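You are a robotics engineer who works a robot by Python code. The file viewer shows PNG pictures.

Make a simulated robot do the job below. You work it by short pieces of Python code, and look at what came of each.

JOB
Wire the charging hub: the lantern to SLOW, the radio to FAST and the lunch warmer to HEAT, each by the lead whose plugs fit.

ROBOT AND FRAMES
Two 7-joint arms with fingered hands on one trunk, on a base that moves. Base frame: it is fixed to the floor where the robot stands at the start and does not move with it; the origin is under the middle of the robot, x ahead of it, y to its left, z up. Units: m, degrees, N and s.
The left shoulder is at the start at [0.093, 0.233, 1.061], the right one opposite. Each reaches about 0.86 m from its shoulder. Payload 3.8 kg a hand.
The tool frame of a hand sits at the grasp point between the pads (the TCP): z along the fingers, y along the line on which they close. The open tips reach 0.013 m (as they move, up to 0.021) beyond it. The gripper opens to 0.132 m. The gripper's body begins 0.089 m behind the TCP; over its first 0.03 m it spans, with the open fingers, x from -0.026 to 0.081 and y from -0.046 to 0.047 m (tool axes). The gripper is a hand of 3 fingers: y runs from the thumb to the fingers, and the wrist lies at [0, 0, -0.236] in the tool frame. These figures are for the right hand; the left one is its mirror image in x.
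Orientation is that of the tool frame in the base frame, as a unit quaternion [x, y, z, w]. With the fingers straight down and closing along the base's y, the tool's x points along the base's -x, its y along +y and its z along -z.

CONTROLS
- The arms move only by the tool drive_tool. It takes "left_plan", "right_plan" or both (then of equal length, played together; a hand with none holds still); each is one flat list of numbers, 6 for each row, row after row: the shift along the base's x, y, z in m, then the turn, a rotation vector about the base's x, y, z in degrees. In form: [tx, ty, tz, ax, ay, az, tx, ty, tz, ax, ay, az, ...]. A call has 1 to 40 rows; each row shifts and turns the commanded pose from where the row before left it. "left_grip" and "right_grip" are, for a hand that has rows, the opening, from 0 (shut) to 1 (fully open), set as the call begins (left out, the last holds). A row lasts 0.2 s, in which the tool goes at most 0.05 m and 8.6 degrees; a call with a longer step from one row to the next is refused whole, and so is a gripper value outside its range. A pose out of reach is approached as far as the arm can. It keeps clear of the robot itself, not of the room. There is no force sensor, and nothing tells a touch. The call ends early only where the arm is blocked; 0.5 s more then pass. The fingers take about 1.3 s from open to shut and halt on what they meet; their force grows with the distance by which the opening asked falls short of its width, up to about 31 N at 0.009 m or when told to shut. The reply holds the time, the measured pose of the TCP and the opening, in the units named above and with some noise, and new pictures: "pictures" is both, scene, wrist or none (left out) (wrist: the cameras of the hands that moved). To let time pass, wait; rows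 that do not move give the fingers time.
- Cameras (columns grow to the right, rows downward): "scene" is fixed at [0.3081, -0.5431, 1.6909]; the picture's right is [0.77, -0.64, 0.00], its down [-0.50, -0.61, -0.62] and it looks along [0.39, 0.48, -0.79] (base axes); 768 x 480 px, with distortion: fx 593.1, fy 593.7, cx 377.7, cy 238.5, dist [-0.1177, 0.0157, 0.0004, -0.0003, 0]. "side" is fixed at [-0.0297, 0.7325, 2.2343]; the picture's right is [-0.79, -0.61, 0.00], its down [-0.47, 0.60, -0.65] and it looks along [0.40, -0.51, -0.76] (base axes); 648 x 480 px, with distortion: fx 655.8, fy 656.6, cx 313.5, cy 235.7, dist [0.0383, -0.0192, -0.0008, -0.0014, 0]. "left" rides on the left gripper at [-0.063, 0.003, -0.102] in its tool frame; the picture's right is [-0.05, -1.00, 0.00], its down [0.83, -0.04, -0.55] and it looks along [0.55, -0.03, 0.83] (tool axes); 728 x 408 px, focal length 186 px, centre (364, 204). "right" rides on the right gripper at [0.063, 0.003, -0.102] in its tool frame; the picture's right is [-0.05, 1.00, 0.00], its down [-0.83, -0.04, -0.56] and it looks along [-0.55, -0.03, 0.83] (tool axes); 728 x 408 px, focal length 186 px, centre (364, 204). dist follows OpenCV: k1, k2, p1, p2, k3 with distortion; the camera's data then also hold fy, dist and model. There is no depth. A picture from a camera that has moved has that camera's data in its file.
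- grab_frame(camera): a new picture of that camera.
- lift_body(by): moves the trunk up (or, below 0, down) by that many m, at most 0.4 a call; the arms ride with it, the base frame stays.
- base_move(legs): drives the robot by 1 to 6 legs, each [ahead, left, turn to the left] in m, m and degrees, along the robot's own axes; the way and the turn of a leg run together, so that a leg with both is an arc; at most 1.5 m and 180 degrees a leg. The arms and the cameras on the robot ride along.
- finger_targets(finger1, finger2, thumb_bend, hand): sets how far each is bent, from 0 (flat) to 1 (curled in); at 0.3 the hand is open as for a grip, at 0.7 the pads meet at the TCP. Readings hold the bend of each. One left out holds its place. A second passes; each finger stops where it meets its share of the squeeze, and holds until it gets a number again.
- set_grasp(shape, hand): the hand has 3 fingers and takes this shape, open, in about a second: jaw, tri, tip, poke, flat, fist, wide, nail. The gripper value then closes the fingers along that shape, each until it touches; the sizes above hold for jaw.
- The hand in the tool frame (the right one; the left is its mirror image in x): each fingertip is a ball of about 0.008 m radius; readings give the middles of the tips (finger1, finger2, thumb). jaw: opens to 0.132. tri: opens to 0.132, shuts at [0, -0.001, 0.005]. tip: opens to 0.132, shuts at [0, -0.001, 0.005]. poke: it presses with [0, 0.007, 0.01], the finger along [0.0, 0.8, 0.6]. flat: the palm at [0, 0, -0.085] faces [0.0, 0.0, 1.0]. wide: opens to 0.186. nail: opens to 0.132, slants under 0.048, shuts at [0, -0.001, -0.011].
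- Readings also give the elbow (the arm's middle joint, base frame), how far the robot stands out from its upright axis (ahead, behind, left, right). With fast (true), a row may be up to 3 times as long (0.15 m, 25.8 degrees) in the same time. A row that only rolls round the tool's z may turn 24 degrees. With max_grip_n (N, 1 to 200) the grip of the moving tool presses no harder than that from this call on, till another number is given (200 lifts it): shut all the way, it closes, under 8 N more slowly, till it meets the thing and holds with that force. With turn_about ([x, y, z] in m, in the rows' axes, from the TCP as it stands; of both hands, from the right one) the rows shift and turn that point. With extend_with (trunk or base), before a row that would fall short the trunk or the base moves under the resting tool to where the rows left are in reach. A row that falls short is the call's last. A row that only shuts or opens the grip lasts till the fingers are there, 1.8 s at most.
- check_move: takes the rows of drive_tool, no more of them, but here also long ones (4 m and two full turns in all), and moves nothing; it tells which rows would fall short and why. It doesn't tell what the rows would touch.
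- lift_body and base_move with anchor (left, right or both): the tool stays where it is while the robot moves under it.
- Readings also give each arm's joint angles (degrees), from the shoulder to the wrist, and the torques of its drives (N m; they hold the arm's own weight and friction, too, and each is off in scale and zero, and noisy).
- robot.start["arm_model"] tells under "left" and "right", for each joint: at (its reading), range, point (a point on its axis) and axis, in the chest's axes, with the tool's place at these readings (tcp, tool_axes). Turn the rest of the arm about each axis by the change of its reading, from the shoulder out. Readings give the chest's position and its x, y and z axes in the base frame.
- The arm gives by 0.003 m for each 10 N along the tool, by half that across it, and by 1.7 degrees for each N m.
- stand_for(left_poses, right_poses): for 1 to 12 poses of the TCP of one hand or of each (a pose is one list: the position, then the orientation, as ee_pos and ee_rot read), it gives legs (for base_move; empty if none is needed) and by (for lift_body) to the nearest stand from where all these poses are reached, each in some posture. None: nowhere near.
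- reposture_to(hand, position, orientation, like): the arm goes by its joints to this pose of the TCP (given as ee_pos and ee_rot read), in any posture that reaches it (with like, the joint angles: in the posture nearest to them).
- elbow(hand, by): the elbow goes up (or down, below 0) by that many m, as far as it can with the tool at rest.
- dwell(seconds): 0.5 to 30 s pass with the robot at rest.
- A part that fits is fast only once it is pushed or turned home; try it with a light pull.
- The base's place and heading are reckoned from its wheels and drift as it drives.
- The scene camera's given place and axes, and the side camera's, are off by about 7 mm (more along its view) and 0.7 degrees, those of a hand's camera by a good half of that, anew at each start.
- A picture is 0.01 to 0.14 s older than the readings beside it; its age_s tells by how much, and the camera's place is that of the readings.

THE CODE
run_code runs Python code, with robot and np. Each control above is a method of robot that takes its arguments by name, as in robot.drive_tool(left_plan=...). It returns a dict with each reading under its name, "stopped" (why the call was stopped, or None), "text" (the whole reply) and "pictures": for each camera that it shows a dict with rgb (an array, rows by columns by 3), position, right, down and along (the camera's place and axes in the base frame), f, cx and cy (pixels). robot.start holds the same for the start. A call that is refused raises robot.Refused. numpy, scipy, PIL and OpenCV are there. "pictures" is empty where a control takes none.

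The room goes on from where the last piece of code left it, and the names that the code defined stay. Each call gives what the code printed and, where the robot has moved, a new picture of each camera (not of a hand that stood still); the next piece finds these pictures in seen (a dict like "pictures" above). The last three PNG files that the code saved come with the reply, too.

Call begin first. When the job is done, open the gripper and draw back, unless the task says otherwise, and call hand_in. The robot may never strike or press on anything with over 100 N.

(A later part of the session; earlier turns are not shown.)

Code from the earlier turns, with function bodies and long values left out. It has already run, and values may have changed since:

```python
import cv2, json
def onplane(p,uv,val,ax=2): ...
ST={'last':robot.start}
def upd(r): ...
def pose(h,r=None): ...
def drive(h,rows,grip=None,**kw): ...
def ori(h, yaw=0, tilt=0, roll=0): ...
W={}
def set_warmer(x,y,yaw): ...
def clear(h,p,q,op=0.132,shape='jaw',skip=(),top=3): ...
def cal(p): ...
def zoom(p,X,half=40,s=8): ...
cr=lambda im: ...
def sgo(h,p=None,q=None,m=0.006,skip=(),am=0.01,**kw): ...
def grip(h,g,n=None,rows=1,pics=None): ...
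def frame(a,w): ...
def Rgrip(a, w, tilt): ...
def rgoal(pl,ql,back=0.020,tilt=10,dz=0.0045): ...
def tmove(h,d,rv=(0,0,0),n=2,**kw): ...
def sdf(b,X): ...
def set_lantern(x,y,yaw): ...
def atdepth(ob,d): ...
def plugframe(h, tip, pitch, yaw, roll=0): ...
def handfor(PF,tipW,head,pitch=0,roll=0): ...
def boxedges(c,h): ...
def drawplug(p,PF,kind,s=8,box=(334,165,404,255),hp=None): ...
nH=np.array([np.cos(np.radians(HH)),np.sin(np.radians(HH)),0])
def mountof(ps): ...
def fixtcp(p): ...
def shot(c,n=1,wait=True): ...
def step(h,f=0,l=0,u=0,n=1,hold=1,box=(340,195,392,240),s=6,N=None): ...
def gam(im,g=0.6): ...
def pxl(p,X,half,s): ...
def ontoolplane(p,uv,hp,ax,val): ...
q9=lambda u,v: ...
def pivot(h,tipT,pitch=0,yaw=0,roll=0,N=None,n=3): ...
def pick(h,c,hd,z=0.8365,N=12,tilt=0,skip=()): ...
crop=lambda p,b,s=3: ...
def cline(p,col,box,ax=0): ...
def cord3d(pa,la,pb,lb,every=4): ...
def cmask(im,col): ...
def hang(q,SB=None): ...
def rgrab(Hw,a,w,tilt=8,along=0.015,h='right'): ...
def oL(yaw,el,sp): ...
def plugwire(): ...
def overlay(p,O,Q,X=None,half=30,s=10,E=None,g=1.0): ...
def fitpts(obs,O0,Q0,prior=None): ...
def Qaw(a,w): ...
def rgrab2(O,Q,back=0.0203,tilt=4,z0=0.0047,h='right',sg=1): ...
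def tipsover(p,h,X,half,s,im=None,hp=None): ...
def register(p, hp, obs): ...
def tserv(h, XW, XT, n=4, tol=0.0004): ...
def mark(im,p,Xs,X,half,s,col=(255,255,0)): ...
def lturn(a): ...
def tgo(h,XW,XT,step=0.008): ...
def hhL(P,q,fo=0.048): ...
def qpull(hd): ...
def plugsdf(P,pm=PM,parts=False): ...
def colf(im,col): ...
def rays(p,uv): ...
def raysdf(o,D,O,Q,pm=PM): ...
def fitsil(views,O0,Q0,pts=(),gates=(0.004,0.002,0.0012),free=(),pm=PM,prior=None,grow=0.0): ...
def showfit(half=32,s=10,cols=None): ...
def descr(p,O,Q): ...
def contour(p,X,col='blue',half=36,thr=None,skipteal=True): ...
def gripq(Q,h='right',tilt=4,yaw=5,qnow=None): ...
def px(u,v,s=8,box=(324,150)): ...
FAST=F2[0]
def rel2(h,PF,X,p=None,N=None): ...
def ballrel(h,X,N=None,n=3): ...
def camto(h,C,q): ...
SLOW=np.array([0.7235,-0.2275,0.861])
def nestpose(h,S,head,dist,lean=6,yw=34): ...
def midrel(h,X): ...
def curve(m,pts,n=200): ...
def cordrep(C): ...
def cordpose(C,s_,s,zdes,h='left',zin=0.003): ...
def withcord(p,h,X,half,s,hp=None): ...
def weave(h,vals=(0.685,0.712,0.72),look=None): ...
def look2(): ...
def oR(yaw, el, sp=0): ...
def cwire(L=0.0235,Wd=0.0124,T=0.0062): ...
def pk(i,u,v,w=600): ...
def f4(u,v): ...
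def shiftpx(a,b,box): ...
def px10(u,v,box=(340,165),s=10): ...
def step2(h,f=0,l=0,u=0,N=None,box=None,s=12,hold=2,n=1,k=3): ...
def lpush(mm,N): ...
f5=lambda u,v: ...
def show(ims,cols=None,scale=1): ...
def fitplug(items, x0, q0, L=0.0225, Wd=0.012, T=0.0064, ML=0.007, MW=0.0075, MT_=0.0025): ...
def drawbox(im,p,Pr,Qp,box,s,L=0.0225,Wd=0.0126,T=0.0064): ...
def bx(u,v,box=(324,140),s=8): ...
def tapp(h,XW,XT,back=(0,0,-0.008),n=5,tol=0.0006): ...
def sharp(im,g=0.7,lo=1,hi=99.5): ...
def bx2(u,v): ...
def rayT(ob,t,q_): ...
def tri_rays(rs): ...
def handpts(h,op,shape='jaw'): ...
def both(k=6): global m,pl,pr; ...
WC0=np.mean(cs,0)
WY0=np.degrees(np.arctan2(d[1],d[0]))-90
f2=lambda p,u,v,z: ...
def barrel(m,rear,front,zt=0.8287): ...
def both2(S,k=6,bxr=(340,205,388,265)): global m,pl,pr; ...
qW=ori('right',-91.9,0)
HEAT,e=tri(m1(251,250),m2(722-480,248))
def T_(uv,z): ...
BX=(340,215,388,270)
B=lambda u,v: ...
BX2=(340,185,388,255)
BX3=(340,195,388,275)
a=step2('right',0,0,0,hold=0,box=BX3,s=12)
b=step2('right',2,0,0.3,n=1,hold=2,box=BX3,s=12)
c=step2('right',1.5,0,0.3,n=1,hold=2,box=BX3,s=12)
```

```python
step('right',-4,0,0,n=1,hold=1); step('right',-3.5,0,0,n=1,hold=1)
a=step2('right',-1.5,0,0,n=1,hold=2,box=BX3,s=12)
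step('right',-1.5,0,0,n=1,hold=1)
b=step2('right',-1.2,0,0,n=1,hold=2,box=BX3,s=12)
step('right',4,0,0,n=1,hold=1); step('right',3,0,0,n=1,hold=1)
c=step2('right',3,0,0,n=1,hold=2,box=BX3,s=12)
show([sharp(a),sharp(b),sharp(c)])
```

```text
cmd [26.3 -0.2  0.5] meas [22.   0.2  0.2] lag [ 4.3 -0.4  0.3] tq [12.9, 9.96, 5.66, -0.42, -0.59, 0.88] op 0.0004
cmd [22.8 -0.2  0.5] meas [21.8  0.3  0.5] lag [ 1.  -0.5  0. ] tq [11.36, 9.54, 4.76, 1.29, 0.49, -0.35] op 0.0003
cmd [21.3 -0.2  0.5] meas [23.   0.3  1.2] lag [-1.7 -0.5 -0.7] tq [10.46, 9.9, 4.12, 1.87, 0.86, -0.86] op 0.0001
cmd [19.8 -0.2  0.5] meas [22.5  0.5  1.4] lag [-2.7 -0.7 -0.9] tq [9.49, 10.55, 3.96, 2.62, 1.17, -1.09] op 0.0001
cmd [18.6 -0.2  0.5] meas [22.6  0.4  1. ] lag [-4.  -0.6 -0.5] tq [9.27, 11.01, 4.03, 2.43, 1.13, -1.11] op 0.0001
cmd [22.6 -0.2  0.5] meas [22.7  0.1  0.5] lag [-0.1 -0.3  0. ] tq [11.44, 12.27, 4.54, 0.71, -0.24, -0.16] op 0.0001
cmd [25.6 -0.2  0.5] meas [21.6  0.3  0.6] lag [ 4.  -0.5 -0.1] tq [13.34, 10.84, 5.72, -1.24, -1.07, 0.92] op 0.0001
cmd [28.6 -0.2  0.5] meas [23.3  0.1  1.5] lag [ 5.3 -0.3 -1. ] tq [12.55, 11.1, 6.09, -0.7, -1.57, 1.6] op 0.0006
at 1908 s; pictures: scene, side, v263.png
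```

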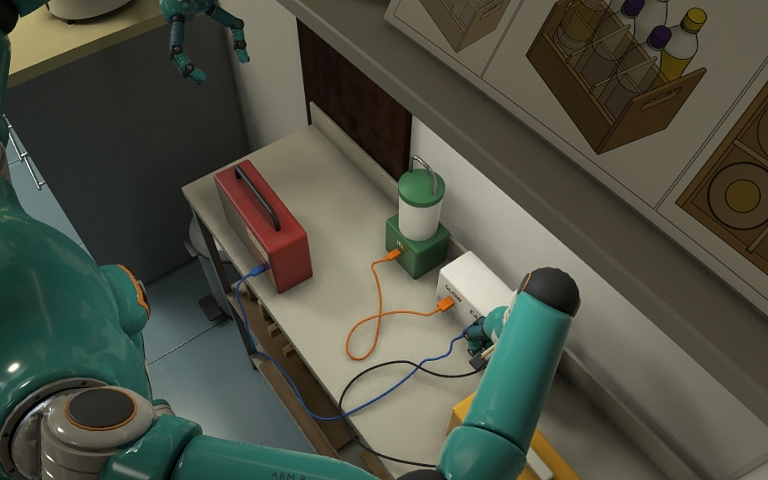

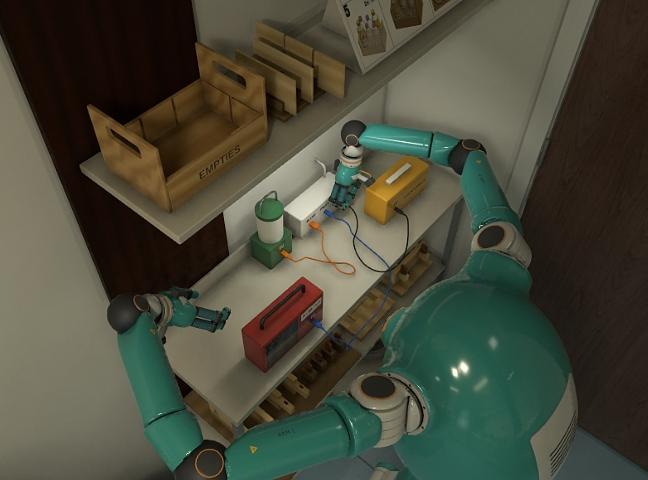

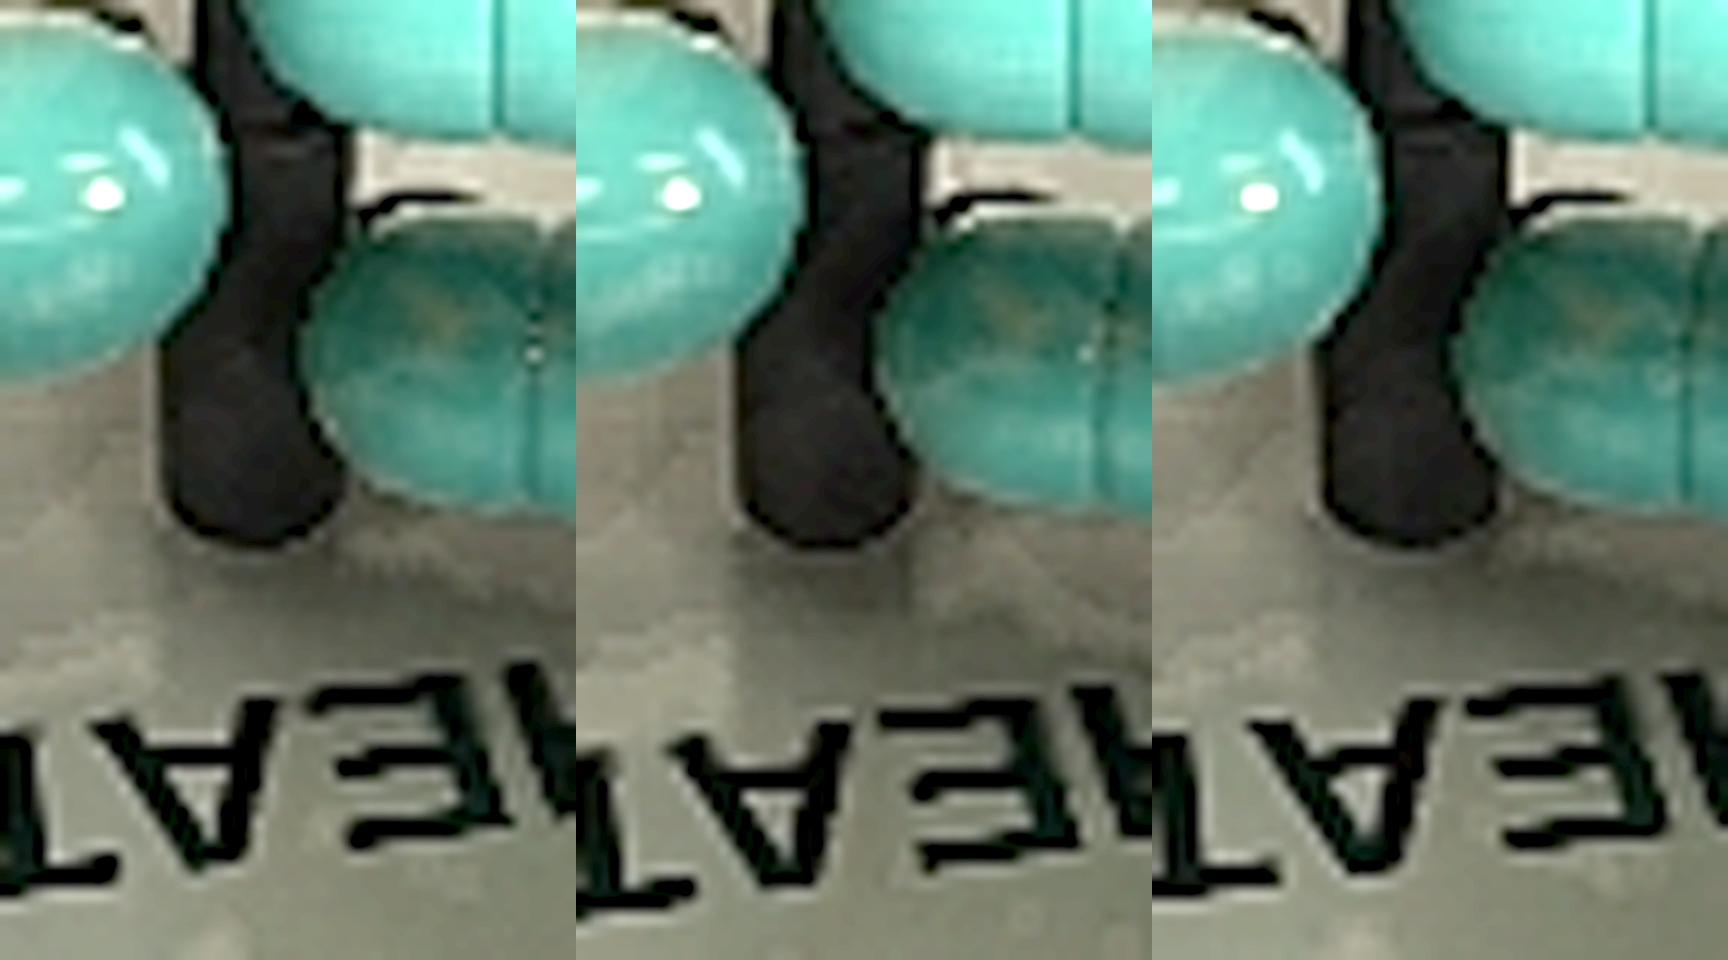

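```python
a=step2('right',1.5,0,0,n=1,hold=2,box=BX3,s=12)
step('right',-3,0,0,n=1,hold=1); b=step2('right',-2.3,0,0,n=1,hold=1,box=BX3,s=12)
grip('right',0.11,5)
c=step2('right',0,0,0,hold=0,box=BX3,s=12)
show([sharp(a),sharp(b),sharp(c)])
```

```text
cmd [30.1 -0.2  0.5] meas [23.5  0.2  1.3] lag [ 6.6 -0.4 -0.8] tq [13.11, 10.81, 6.1, -1.27, -1.88, 2.06] op 0.0007
cmd [27.1 -0.2  0.5] meas [23.4  0.2  1.4] lag [ 3.7 -0.4 -0.9] tq [12.3, 10.7, 5.43, -1.35, -1.16, 1.13] op 0.0006
cmd [24.8 -0.2  0.5] meas [23.4  0.2  1.5] lag [ 1.4 -0.4 -1. ] tq [11.52, 10.3, 4.81, -0.29, -0.58, 0.46] op 0.0006
grip 0.0149 [[0.0121, 0.0163, -0.0109], [-0.0124, 0.0156, -0.0109], [0.0001, -0.0163, -0.0115]] [0.71, 0.71, 0.56]
cmd [24.8 -0.2  0.5] meas [25.1  0.3 -0.2] lag [-0.3 -0.5  0.7] tq [11.19, 11.06, 4.69, 1.02, 0.04, -0.07] op 0.0149
at 1912 s; pictures: scene, right, side, v264.png
```

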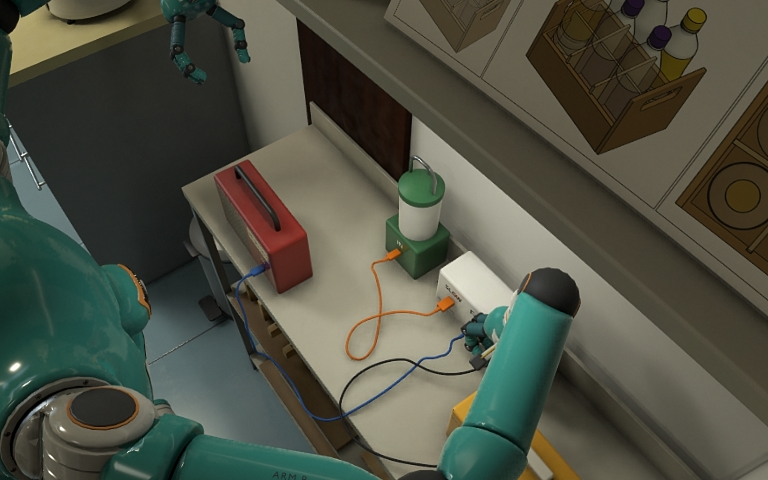

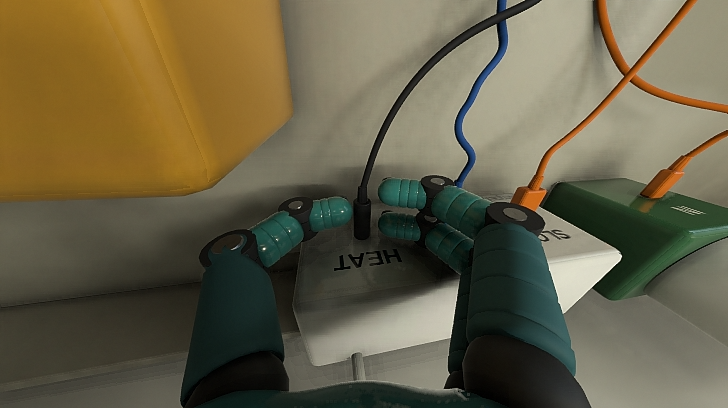

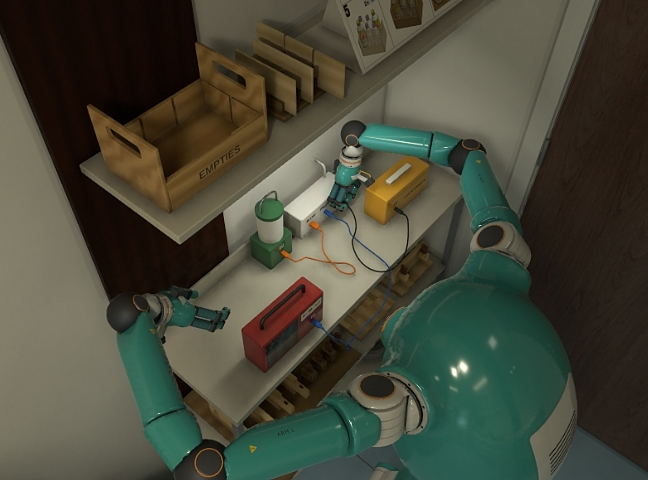

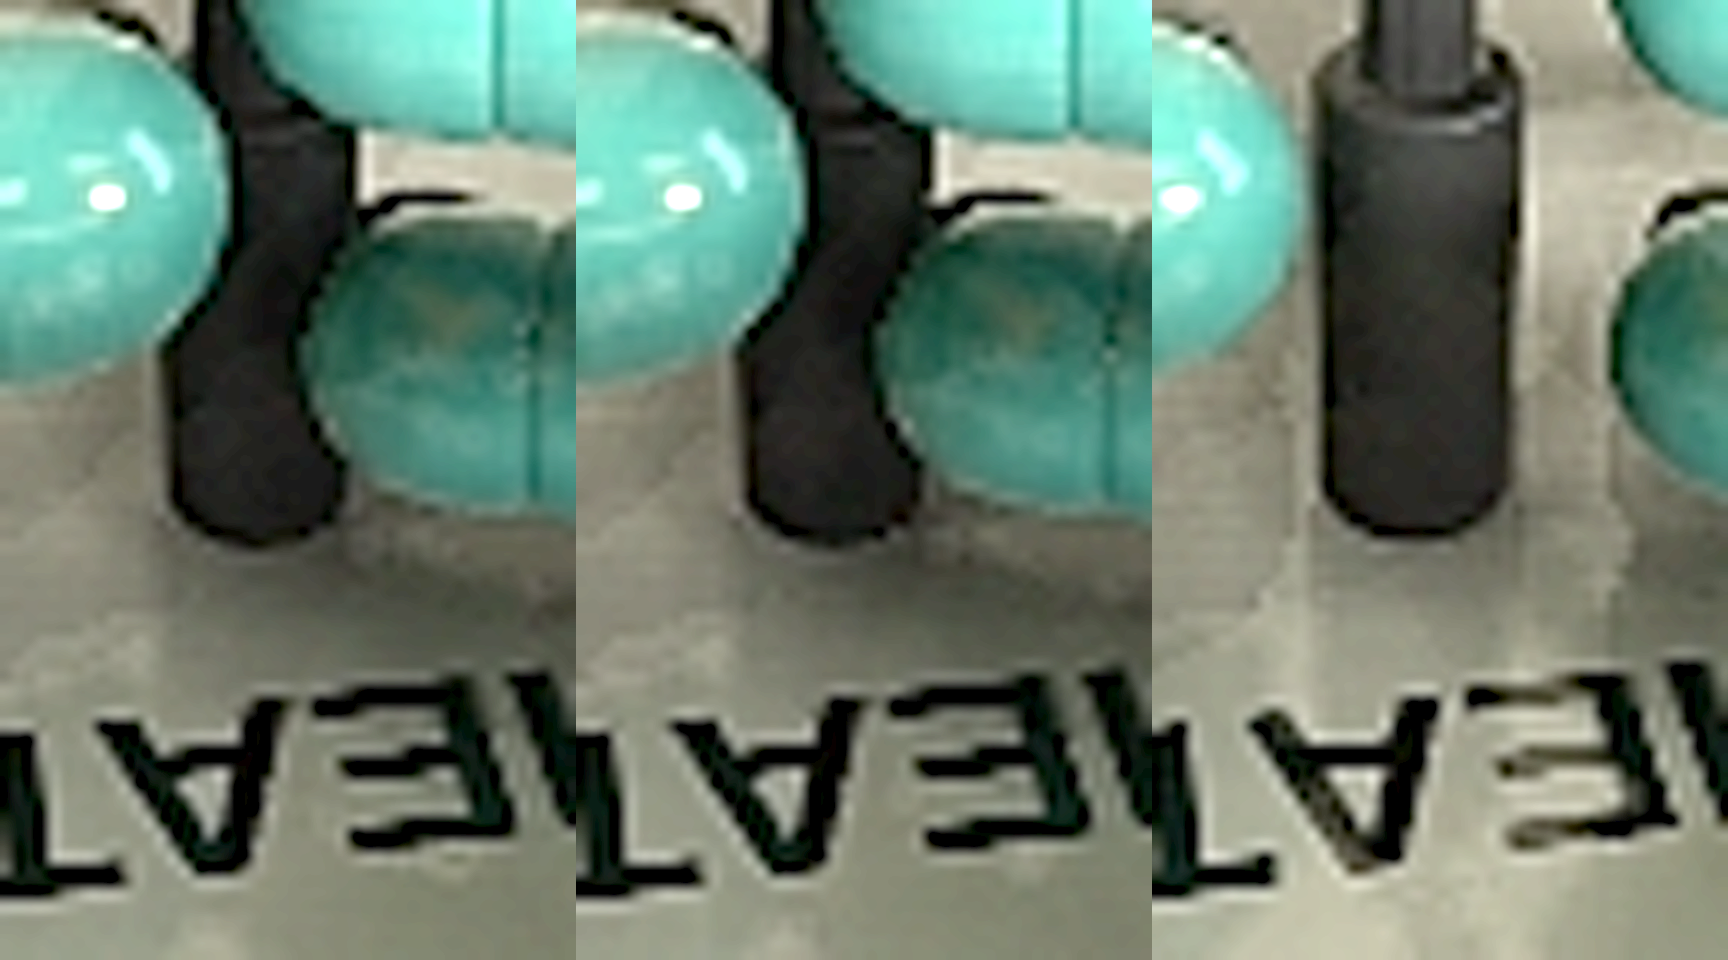

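```python
grip('right',0.14,5)
step('right',-5,0,0,n=1,hold=0)
q=pose('right')[1]; up=-q.apply([0,0,1])
drive('right',[list(up*0.005)+[0,0,0]]*4); print(ST['last']['right_joint torques'])
drive('right',[list(up*0.012)+[0,0,0]]*4)
sgo('right',(0.68,-0.35,0.95),ori('right',-2,0,0),step=0.012)
upd(robot.set_grasp(shape='jaw',hand='right'))
# camera just in front of the hub's face plane, above it
qv=ori('right',-2,-15); C=np.array([0.712,-0.32,1.01]); p=camto('right',C,qv); print(p,clear('right',p,qv,0.132))
qv=ori('right',-92,0); C=np.array([0.712,-0.29,1.03]); p=camto('right',C,qv); print(p,clear('right',p,qv,0.02))
qv=ori('right',-92,0); C=np.array([0.712,-0.26,1.04]); p=camto('right',C,qv); print(p,clear('right',p,qv,0.06))
```

```text
grip 0.0178 [[0.0125, 0.0174, -0.0105], [-0.0127, 0.0175, -0.0107], [-0.0002, -0.0179, -0.0115]] [0.7, 0.7, 0.54]
cmd [19.8 -0.2  0.5] meas [17.5  1.2 -2.3] lag [ 2.3 -1.4  2.8] tq [10.66, 11.43, 4.83, 0.93, 0.03, -0.01] op 0.0178
[11.04, 11.78, 4.6, 1.08, 0.05, -0.08, 0.18]
[ 0.7463 -0.3242  0.8952] [(-0.0451, 'wall'), (-0.0278, 'hub'), (0.0399, 'splash')]
[ 0.7068 -0.3529  0.928 ] [(0.008, 'hub'), (0.035, 'warmer'), (0.0513, 'wall')]
[ 0.7068 -0.3229  0.938 ] [(0.018, 'hub'), (0.0408, 'wall'), (0.057, 'warmer')]
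at 1918 s; pictures: scene, right, side
```

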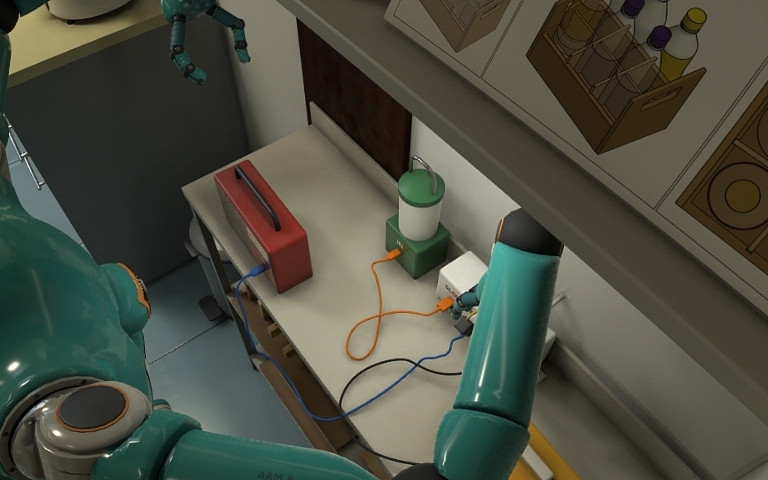

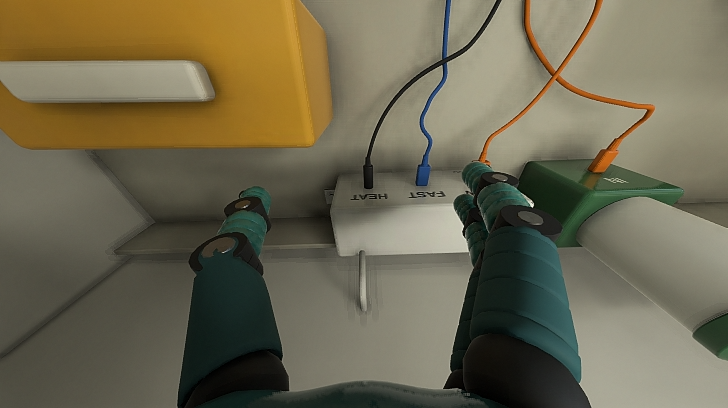

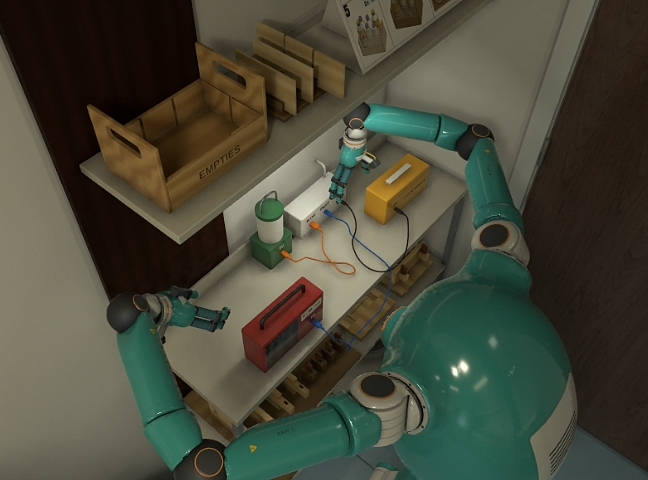

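```python
sgo('right',(0.68,-0.35,0.965),ori('right',-50,0),grip=0.4)
sgo('right',(0.7075,-0.345,0.938),ori('right',-92,0),step=0.012)
pr=shot('right',6)
show([sharp(zoom(pr,X-nH*0.01,22,14)[0]) for X in (HEAT,FAST,SLOW)])
```

```text
goto err right [-0.003   0.0003  0.0006] 0.19409322065819598
code327:8: RuntimeWarning: invalid value encountered in divide
  a=im.astype(float); l,h=np.percentile(a,[lo,hi]); return (255*np.clip((a-l)/(h-l),0,1)**g).astype(np.uint8)
code327:8: RuntimeWarning: invalid value encountered in cast
  a=im.astype(float); l,h=np.percentile(a,[lo,hi]); return (255*np.clip((a-l)/(h-l),0,1)**g).astype(np.uint8)
at 1923 s; pictures: scene, right, side, v265.png
```

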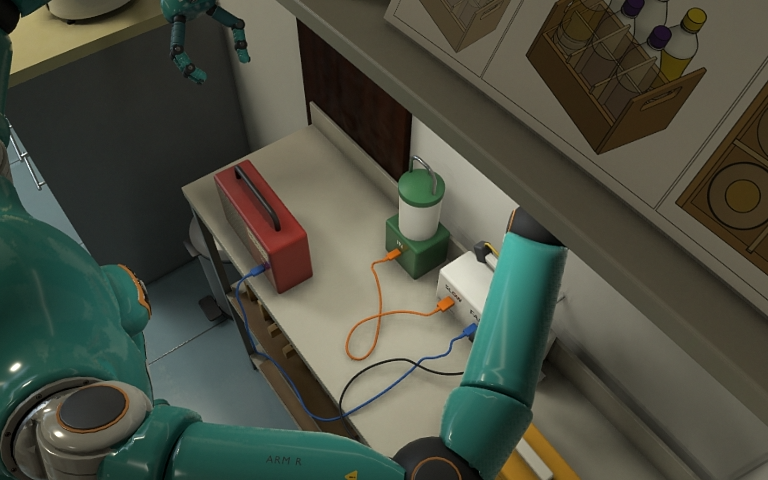

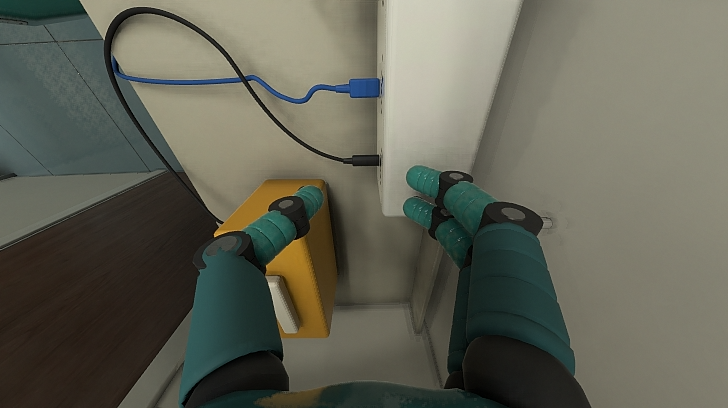

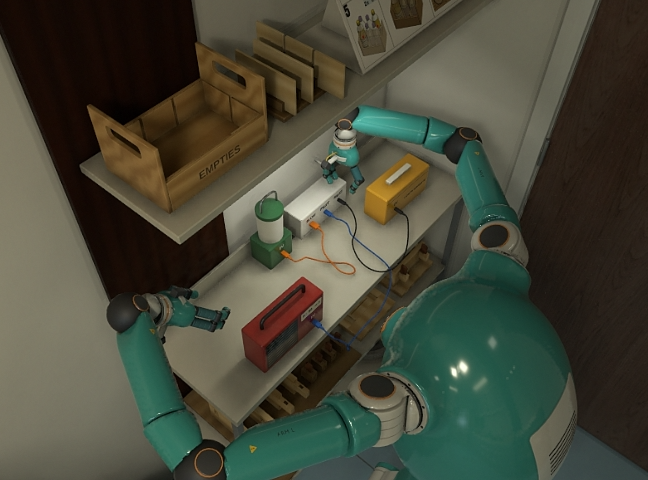

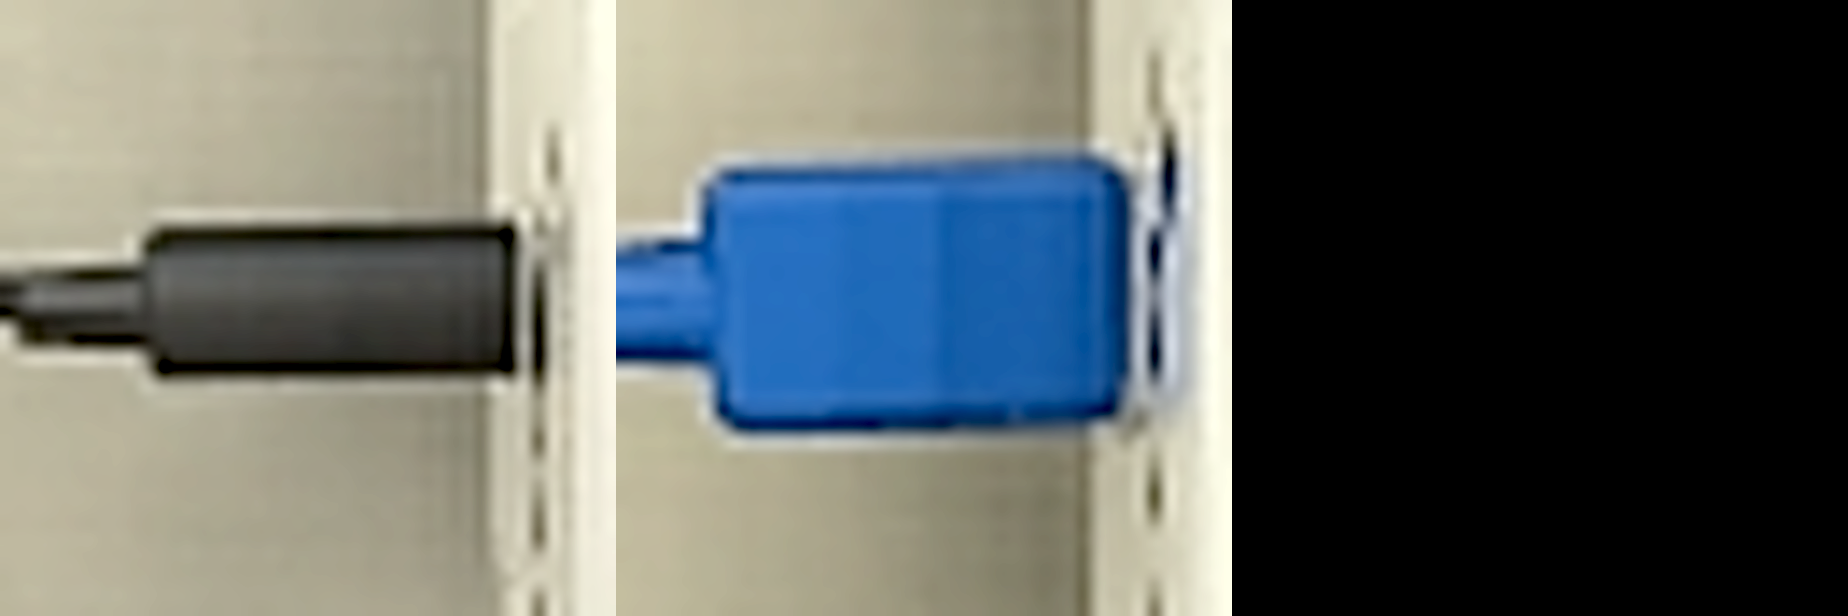

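```python
print(WC0,WY0)
sgo('right',(0.68,-0.39,0.985),ori('right',-92,0),grip=0.85)
sgo('right',(0.607,-0.495,0.975),qW)
pr=shot('right',3); show([pr['rgb']],scale=2)
```

```text
[ 0.6089 -0.3882  0.927 ] -6.865232500120115
at 1926 s; pictures: scene, right, side, v266.png
```

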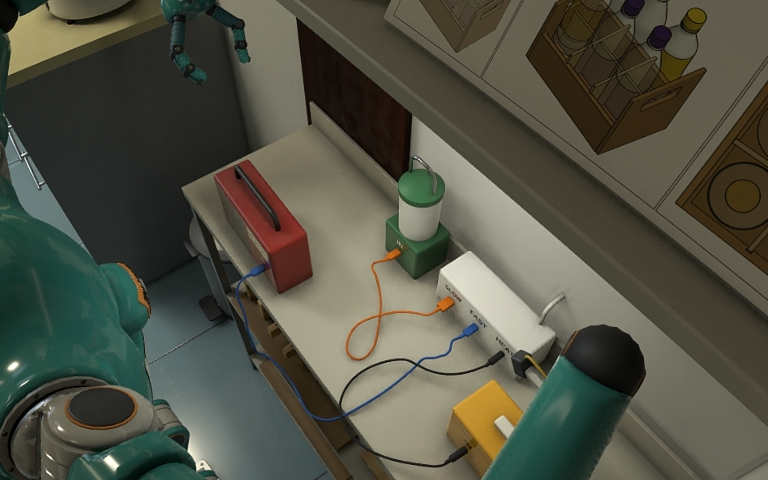

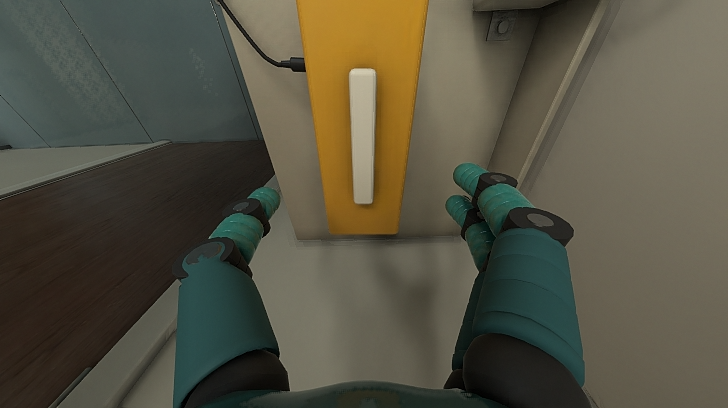

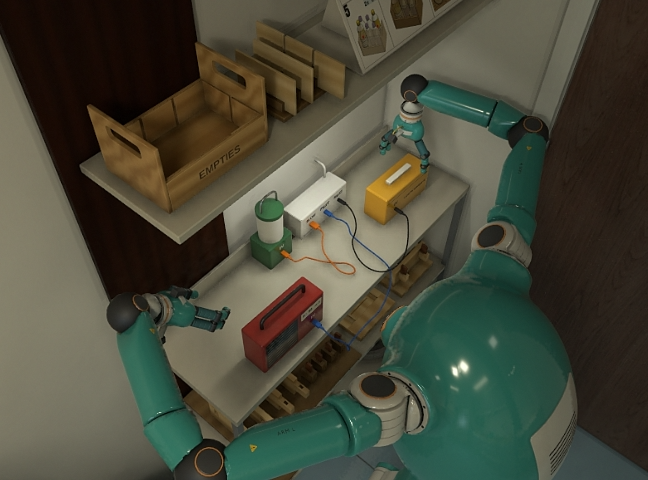

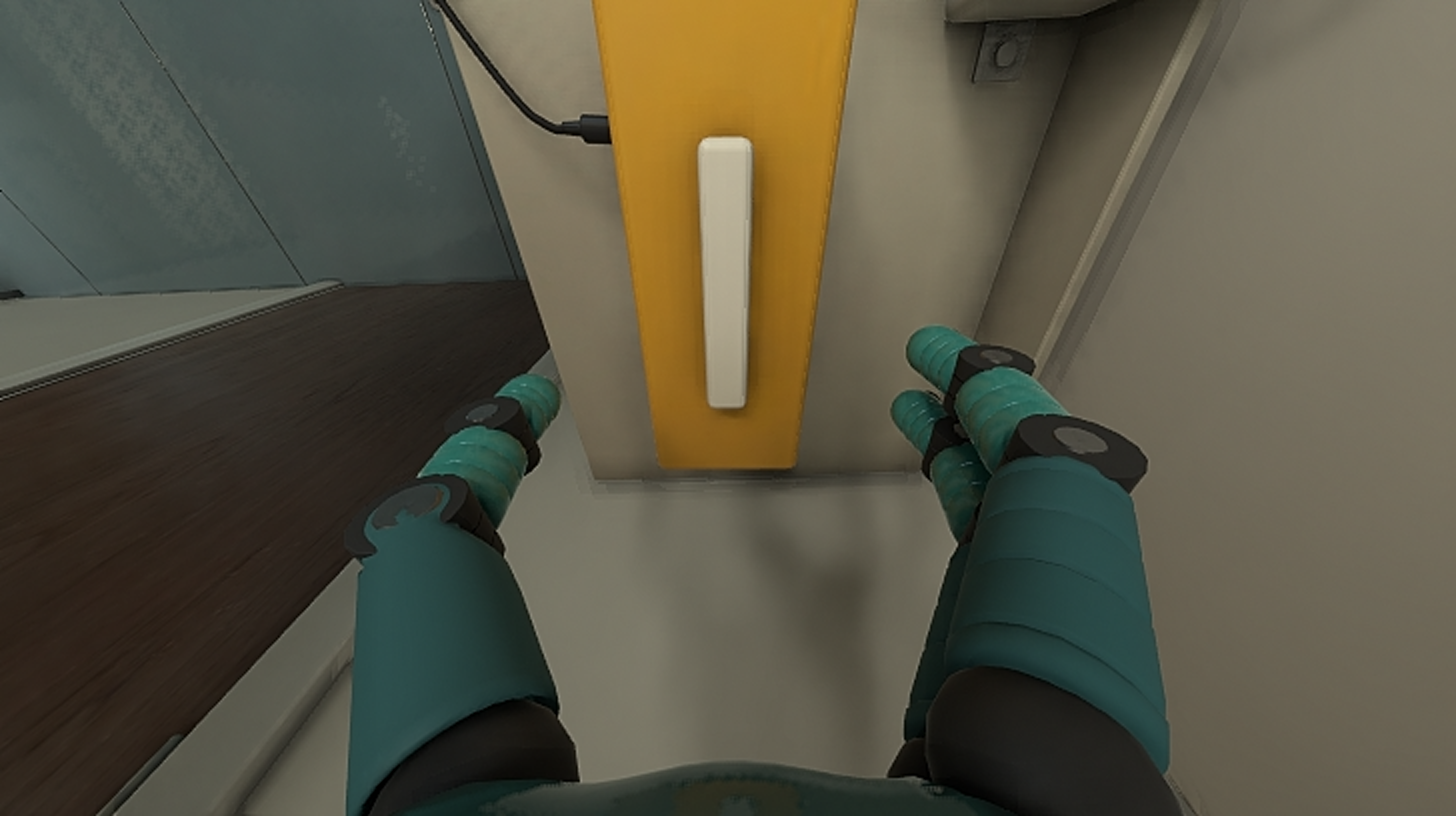

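```python
pc=cal(pr); a=onplane(pc,(725/2,140/2),0.935); b=onplane(pc,(726/2,404/2),0.935); print('handle',a,b,(a+b)/2)
sgo('right',(0.607,-0.495,0.893),qW,step=0.012)
grip('right',0,22)
p0=pose('right')[0]; print(p0,ST['last']['right_joint torques'])
r=drive('right',[[-0.0004,0.004,0,0,0,0]]*14+[[0]*6]); print(pose('right')[0]-p0,r['right_joint torques'],r['right_opening'])
pd=shot('side',2); ps=shot('scene',2)
show([zoom(pd,(0.62,-0.3,0.85),70,6)[0],zoom(ps,(0.62,-0.3,0.85),90,5)[0]])
```

```text
handle [ 0.6113 -0.427   0.935 ] [ 0.6036 -0.5235  0.935 ] [ 0.6074 -0.4753  0.935 ]
goto err right [-0.0007 -0.0007 -0.0032] 0.16813371302545682
grip 0.0719 [[0.0126, 0.0447, 0.0054], [-0.0118, 0.0446, 0.0048], [0.0, -0.045, 0.0043]] [0.48, 0.48, 0.49]
[ 0.6067 -0.4955  0.89  ] [7.2, 14.16, 4.7, -0.5, -0.05, -0.2, 0.07]
[-0.0061  0.0557  0.0006] [9.25, 10.13, 5.77, 1.42, 1.13, 0.36, 0.1] 0.072
at 1935 s; pictures: scene, right, side, v267.png
```

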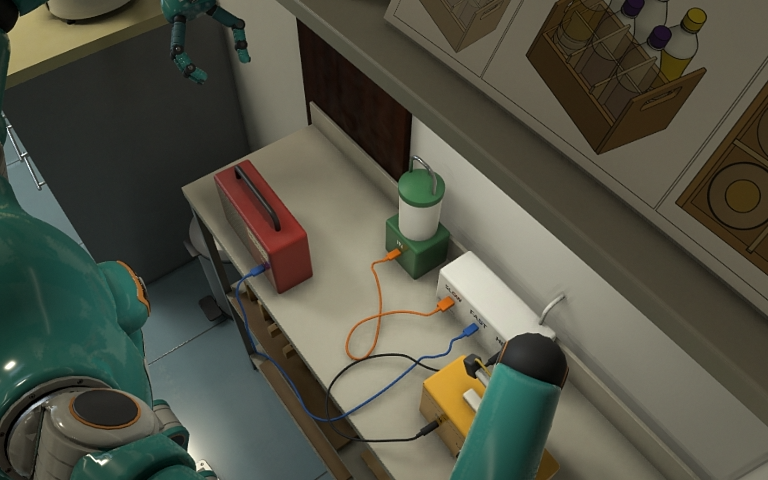

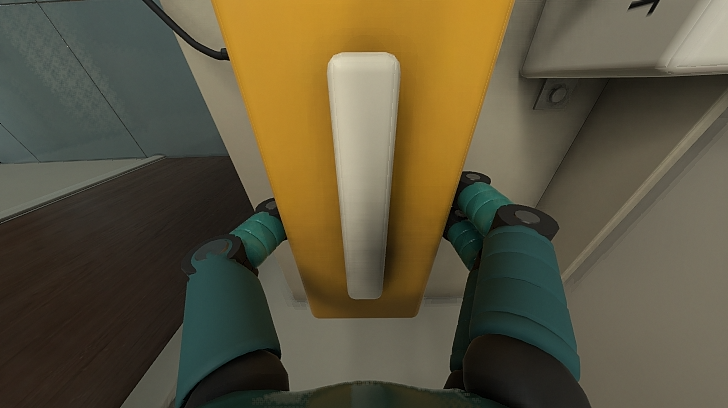

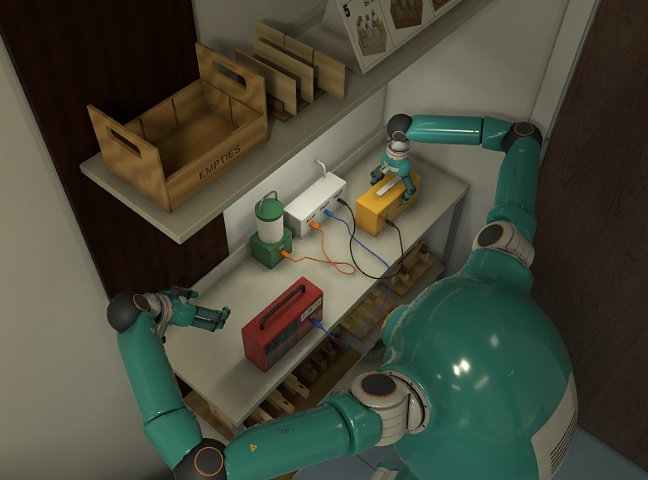

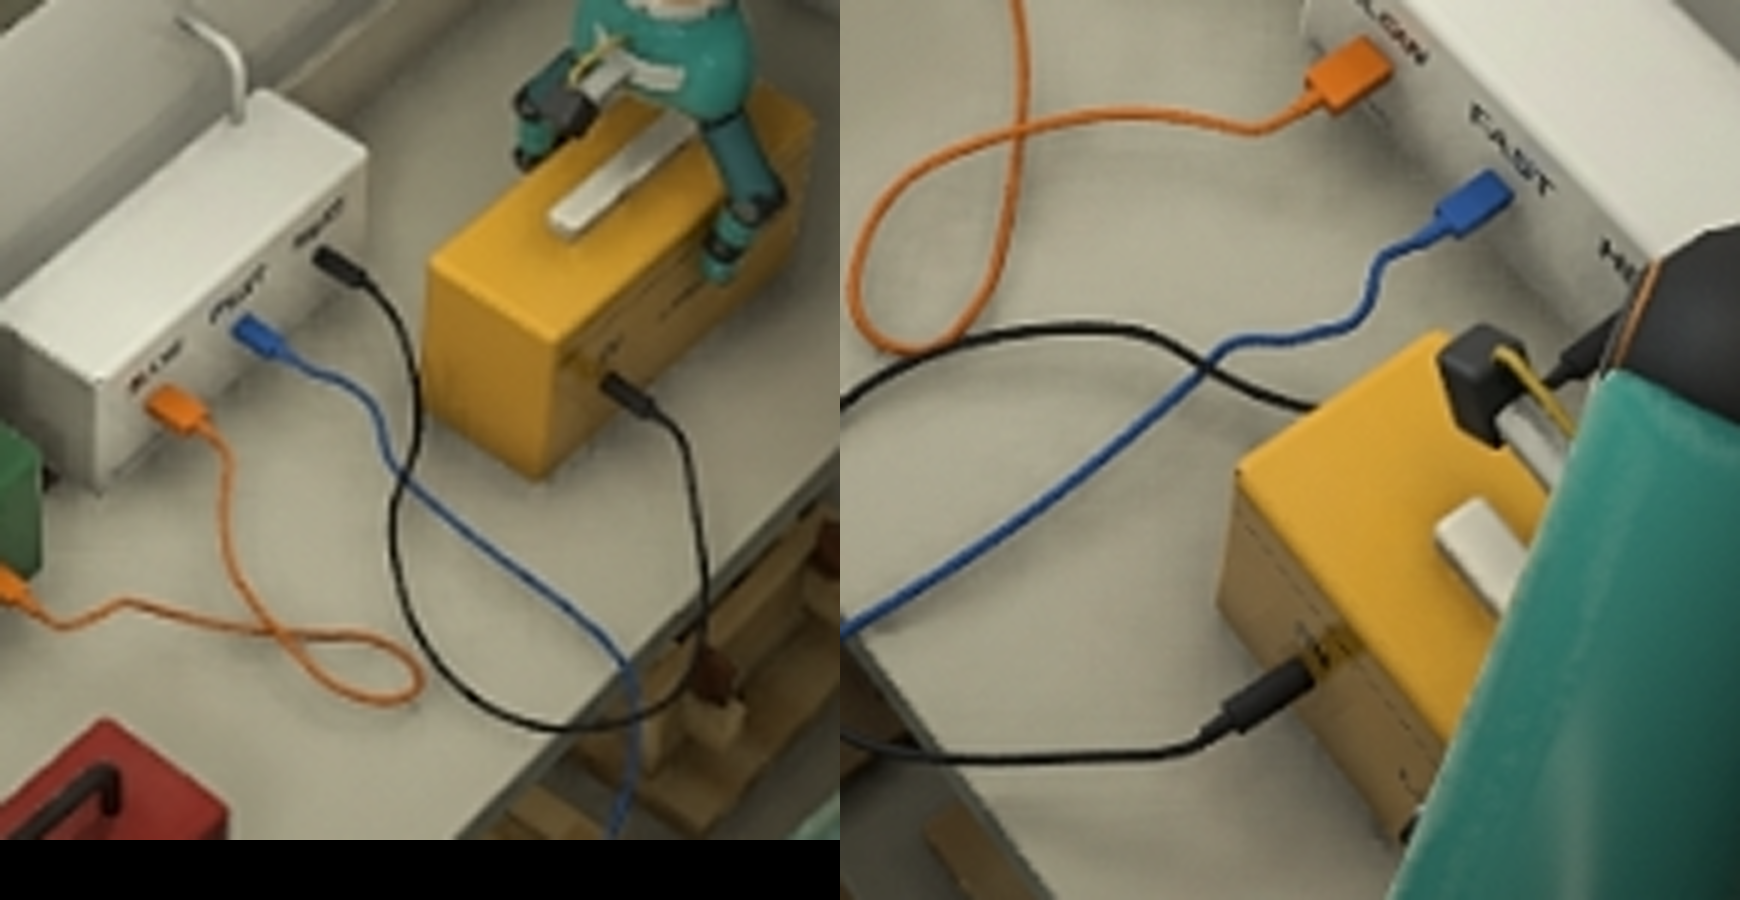

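```python
r=drive('right',[[0,0.0033,0,0,0,0]]*4+[[0]*6]); print(pose('right')[0]-p0,r['right_joint torques'],r['right_opening'])
r=drive('right',[[0,-0.003,0,0,0,0],[0]*6]); print(pose('right')[0]-p0,r['right_joint torques'])
grip('right',0.85,22)
d_=pose('right')[0]-p0; set_warmer(0.6071+d_[0],-0.4824+d_[1],-3); print(W['warmer'])
pW=pose('right')[0].copy()
sgo('right',(pW[0],pW[1],0.99),qW,step=0.015,skip=('warmer',))
pWr=shot('right',3)
sgo('right',(0.56,-0.50,1.05),ori('right',-60,0),grip=0.4)
pd=shot('side',3); ps=shot('scene',3)
st=robot.start['pictures']; print(st.keys())
def crop(im,b,s): return cv2.resize(im[b[1]:b[3],b[0]:b[2]],None,fx=s,fy=s,interpolation=cv2.INTER_CUBIC)
bd=(230,140,450,320)
show([crop(st['side']['rgb'],bd,4.4),crop(pd['rgb'],bd,4.4)])
bs=(340,140,600,480)
show([crop(st['scene']['rgb'],bs,3.5),crop(ps['rgb'],bs,3.5)])
```

```text
[-0.0061  0.0685  0.0004] [9.64, 9.84, 6.11, 1.93, 1.12, 0.42, 0.13] 0.072
[-0.0061  0.0683  0.0005] [9.1, 13.9, 6.39, -0.1, 0.07, -0.04, 0.04]
grip 0.1122 [[0.0129, 0.0632, 0.0051], [-0.0121, 0.0636, 0.0065], [0.0003, -0.0655, 0.0041]] [0.36, 0.36, 0.36]
(array([ 0.601 , -0.4152,  0.877 ]), array([0.037, 0.1  , 0.051]), -3)
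dict_keys(['scene', 'right', 'left', 'side'])
at 1943 s; pictures: scene, right, side, v268.png, v269.png
```

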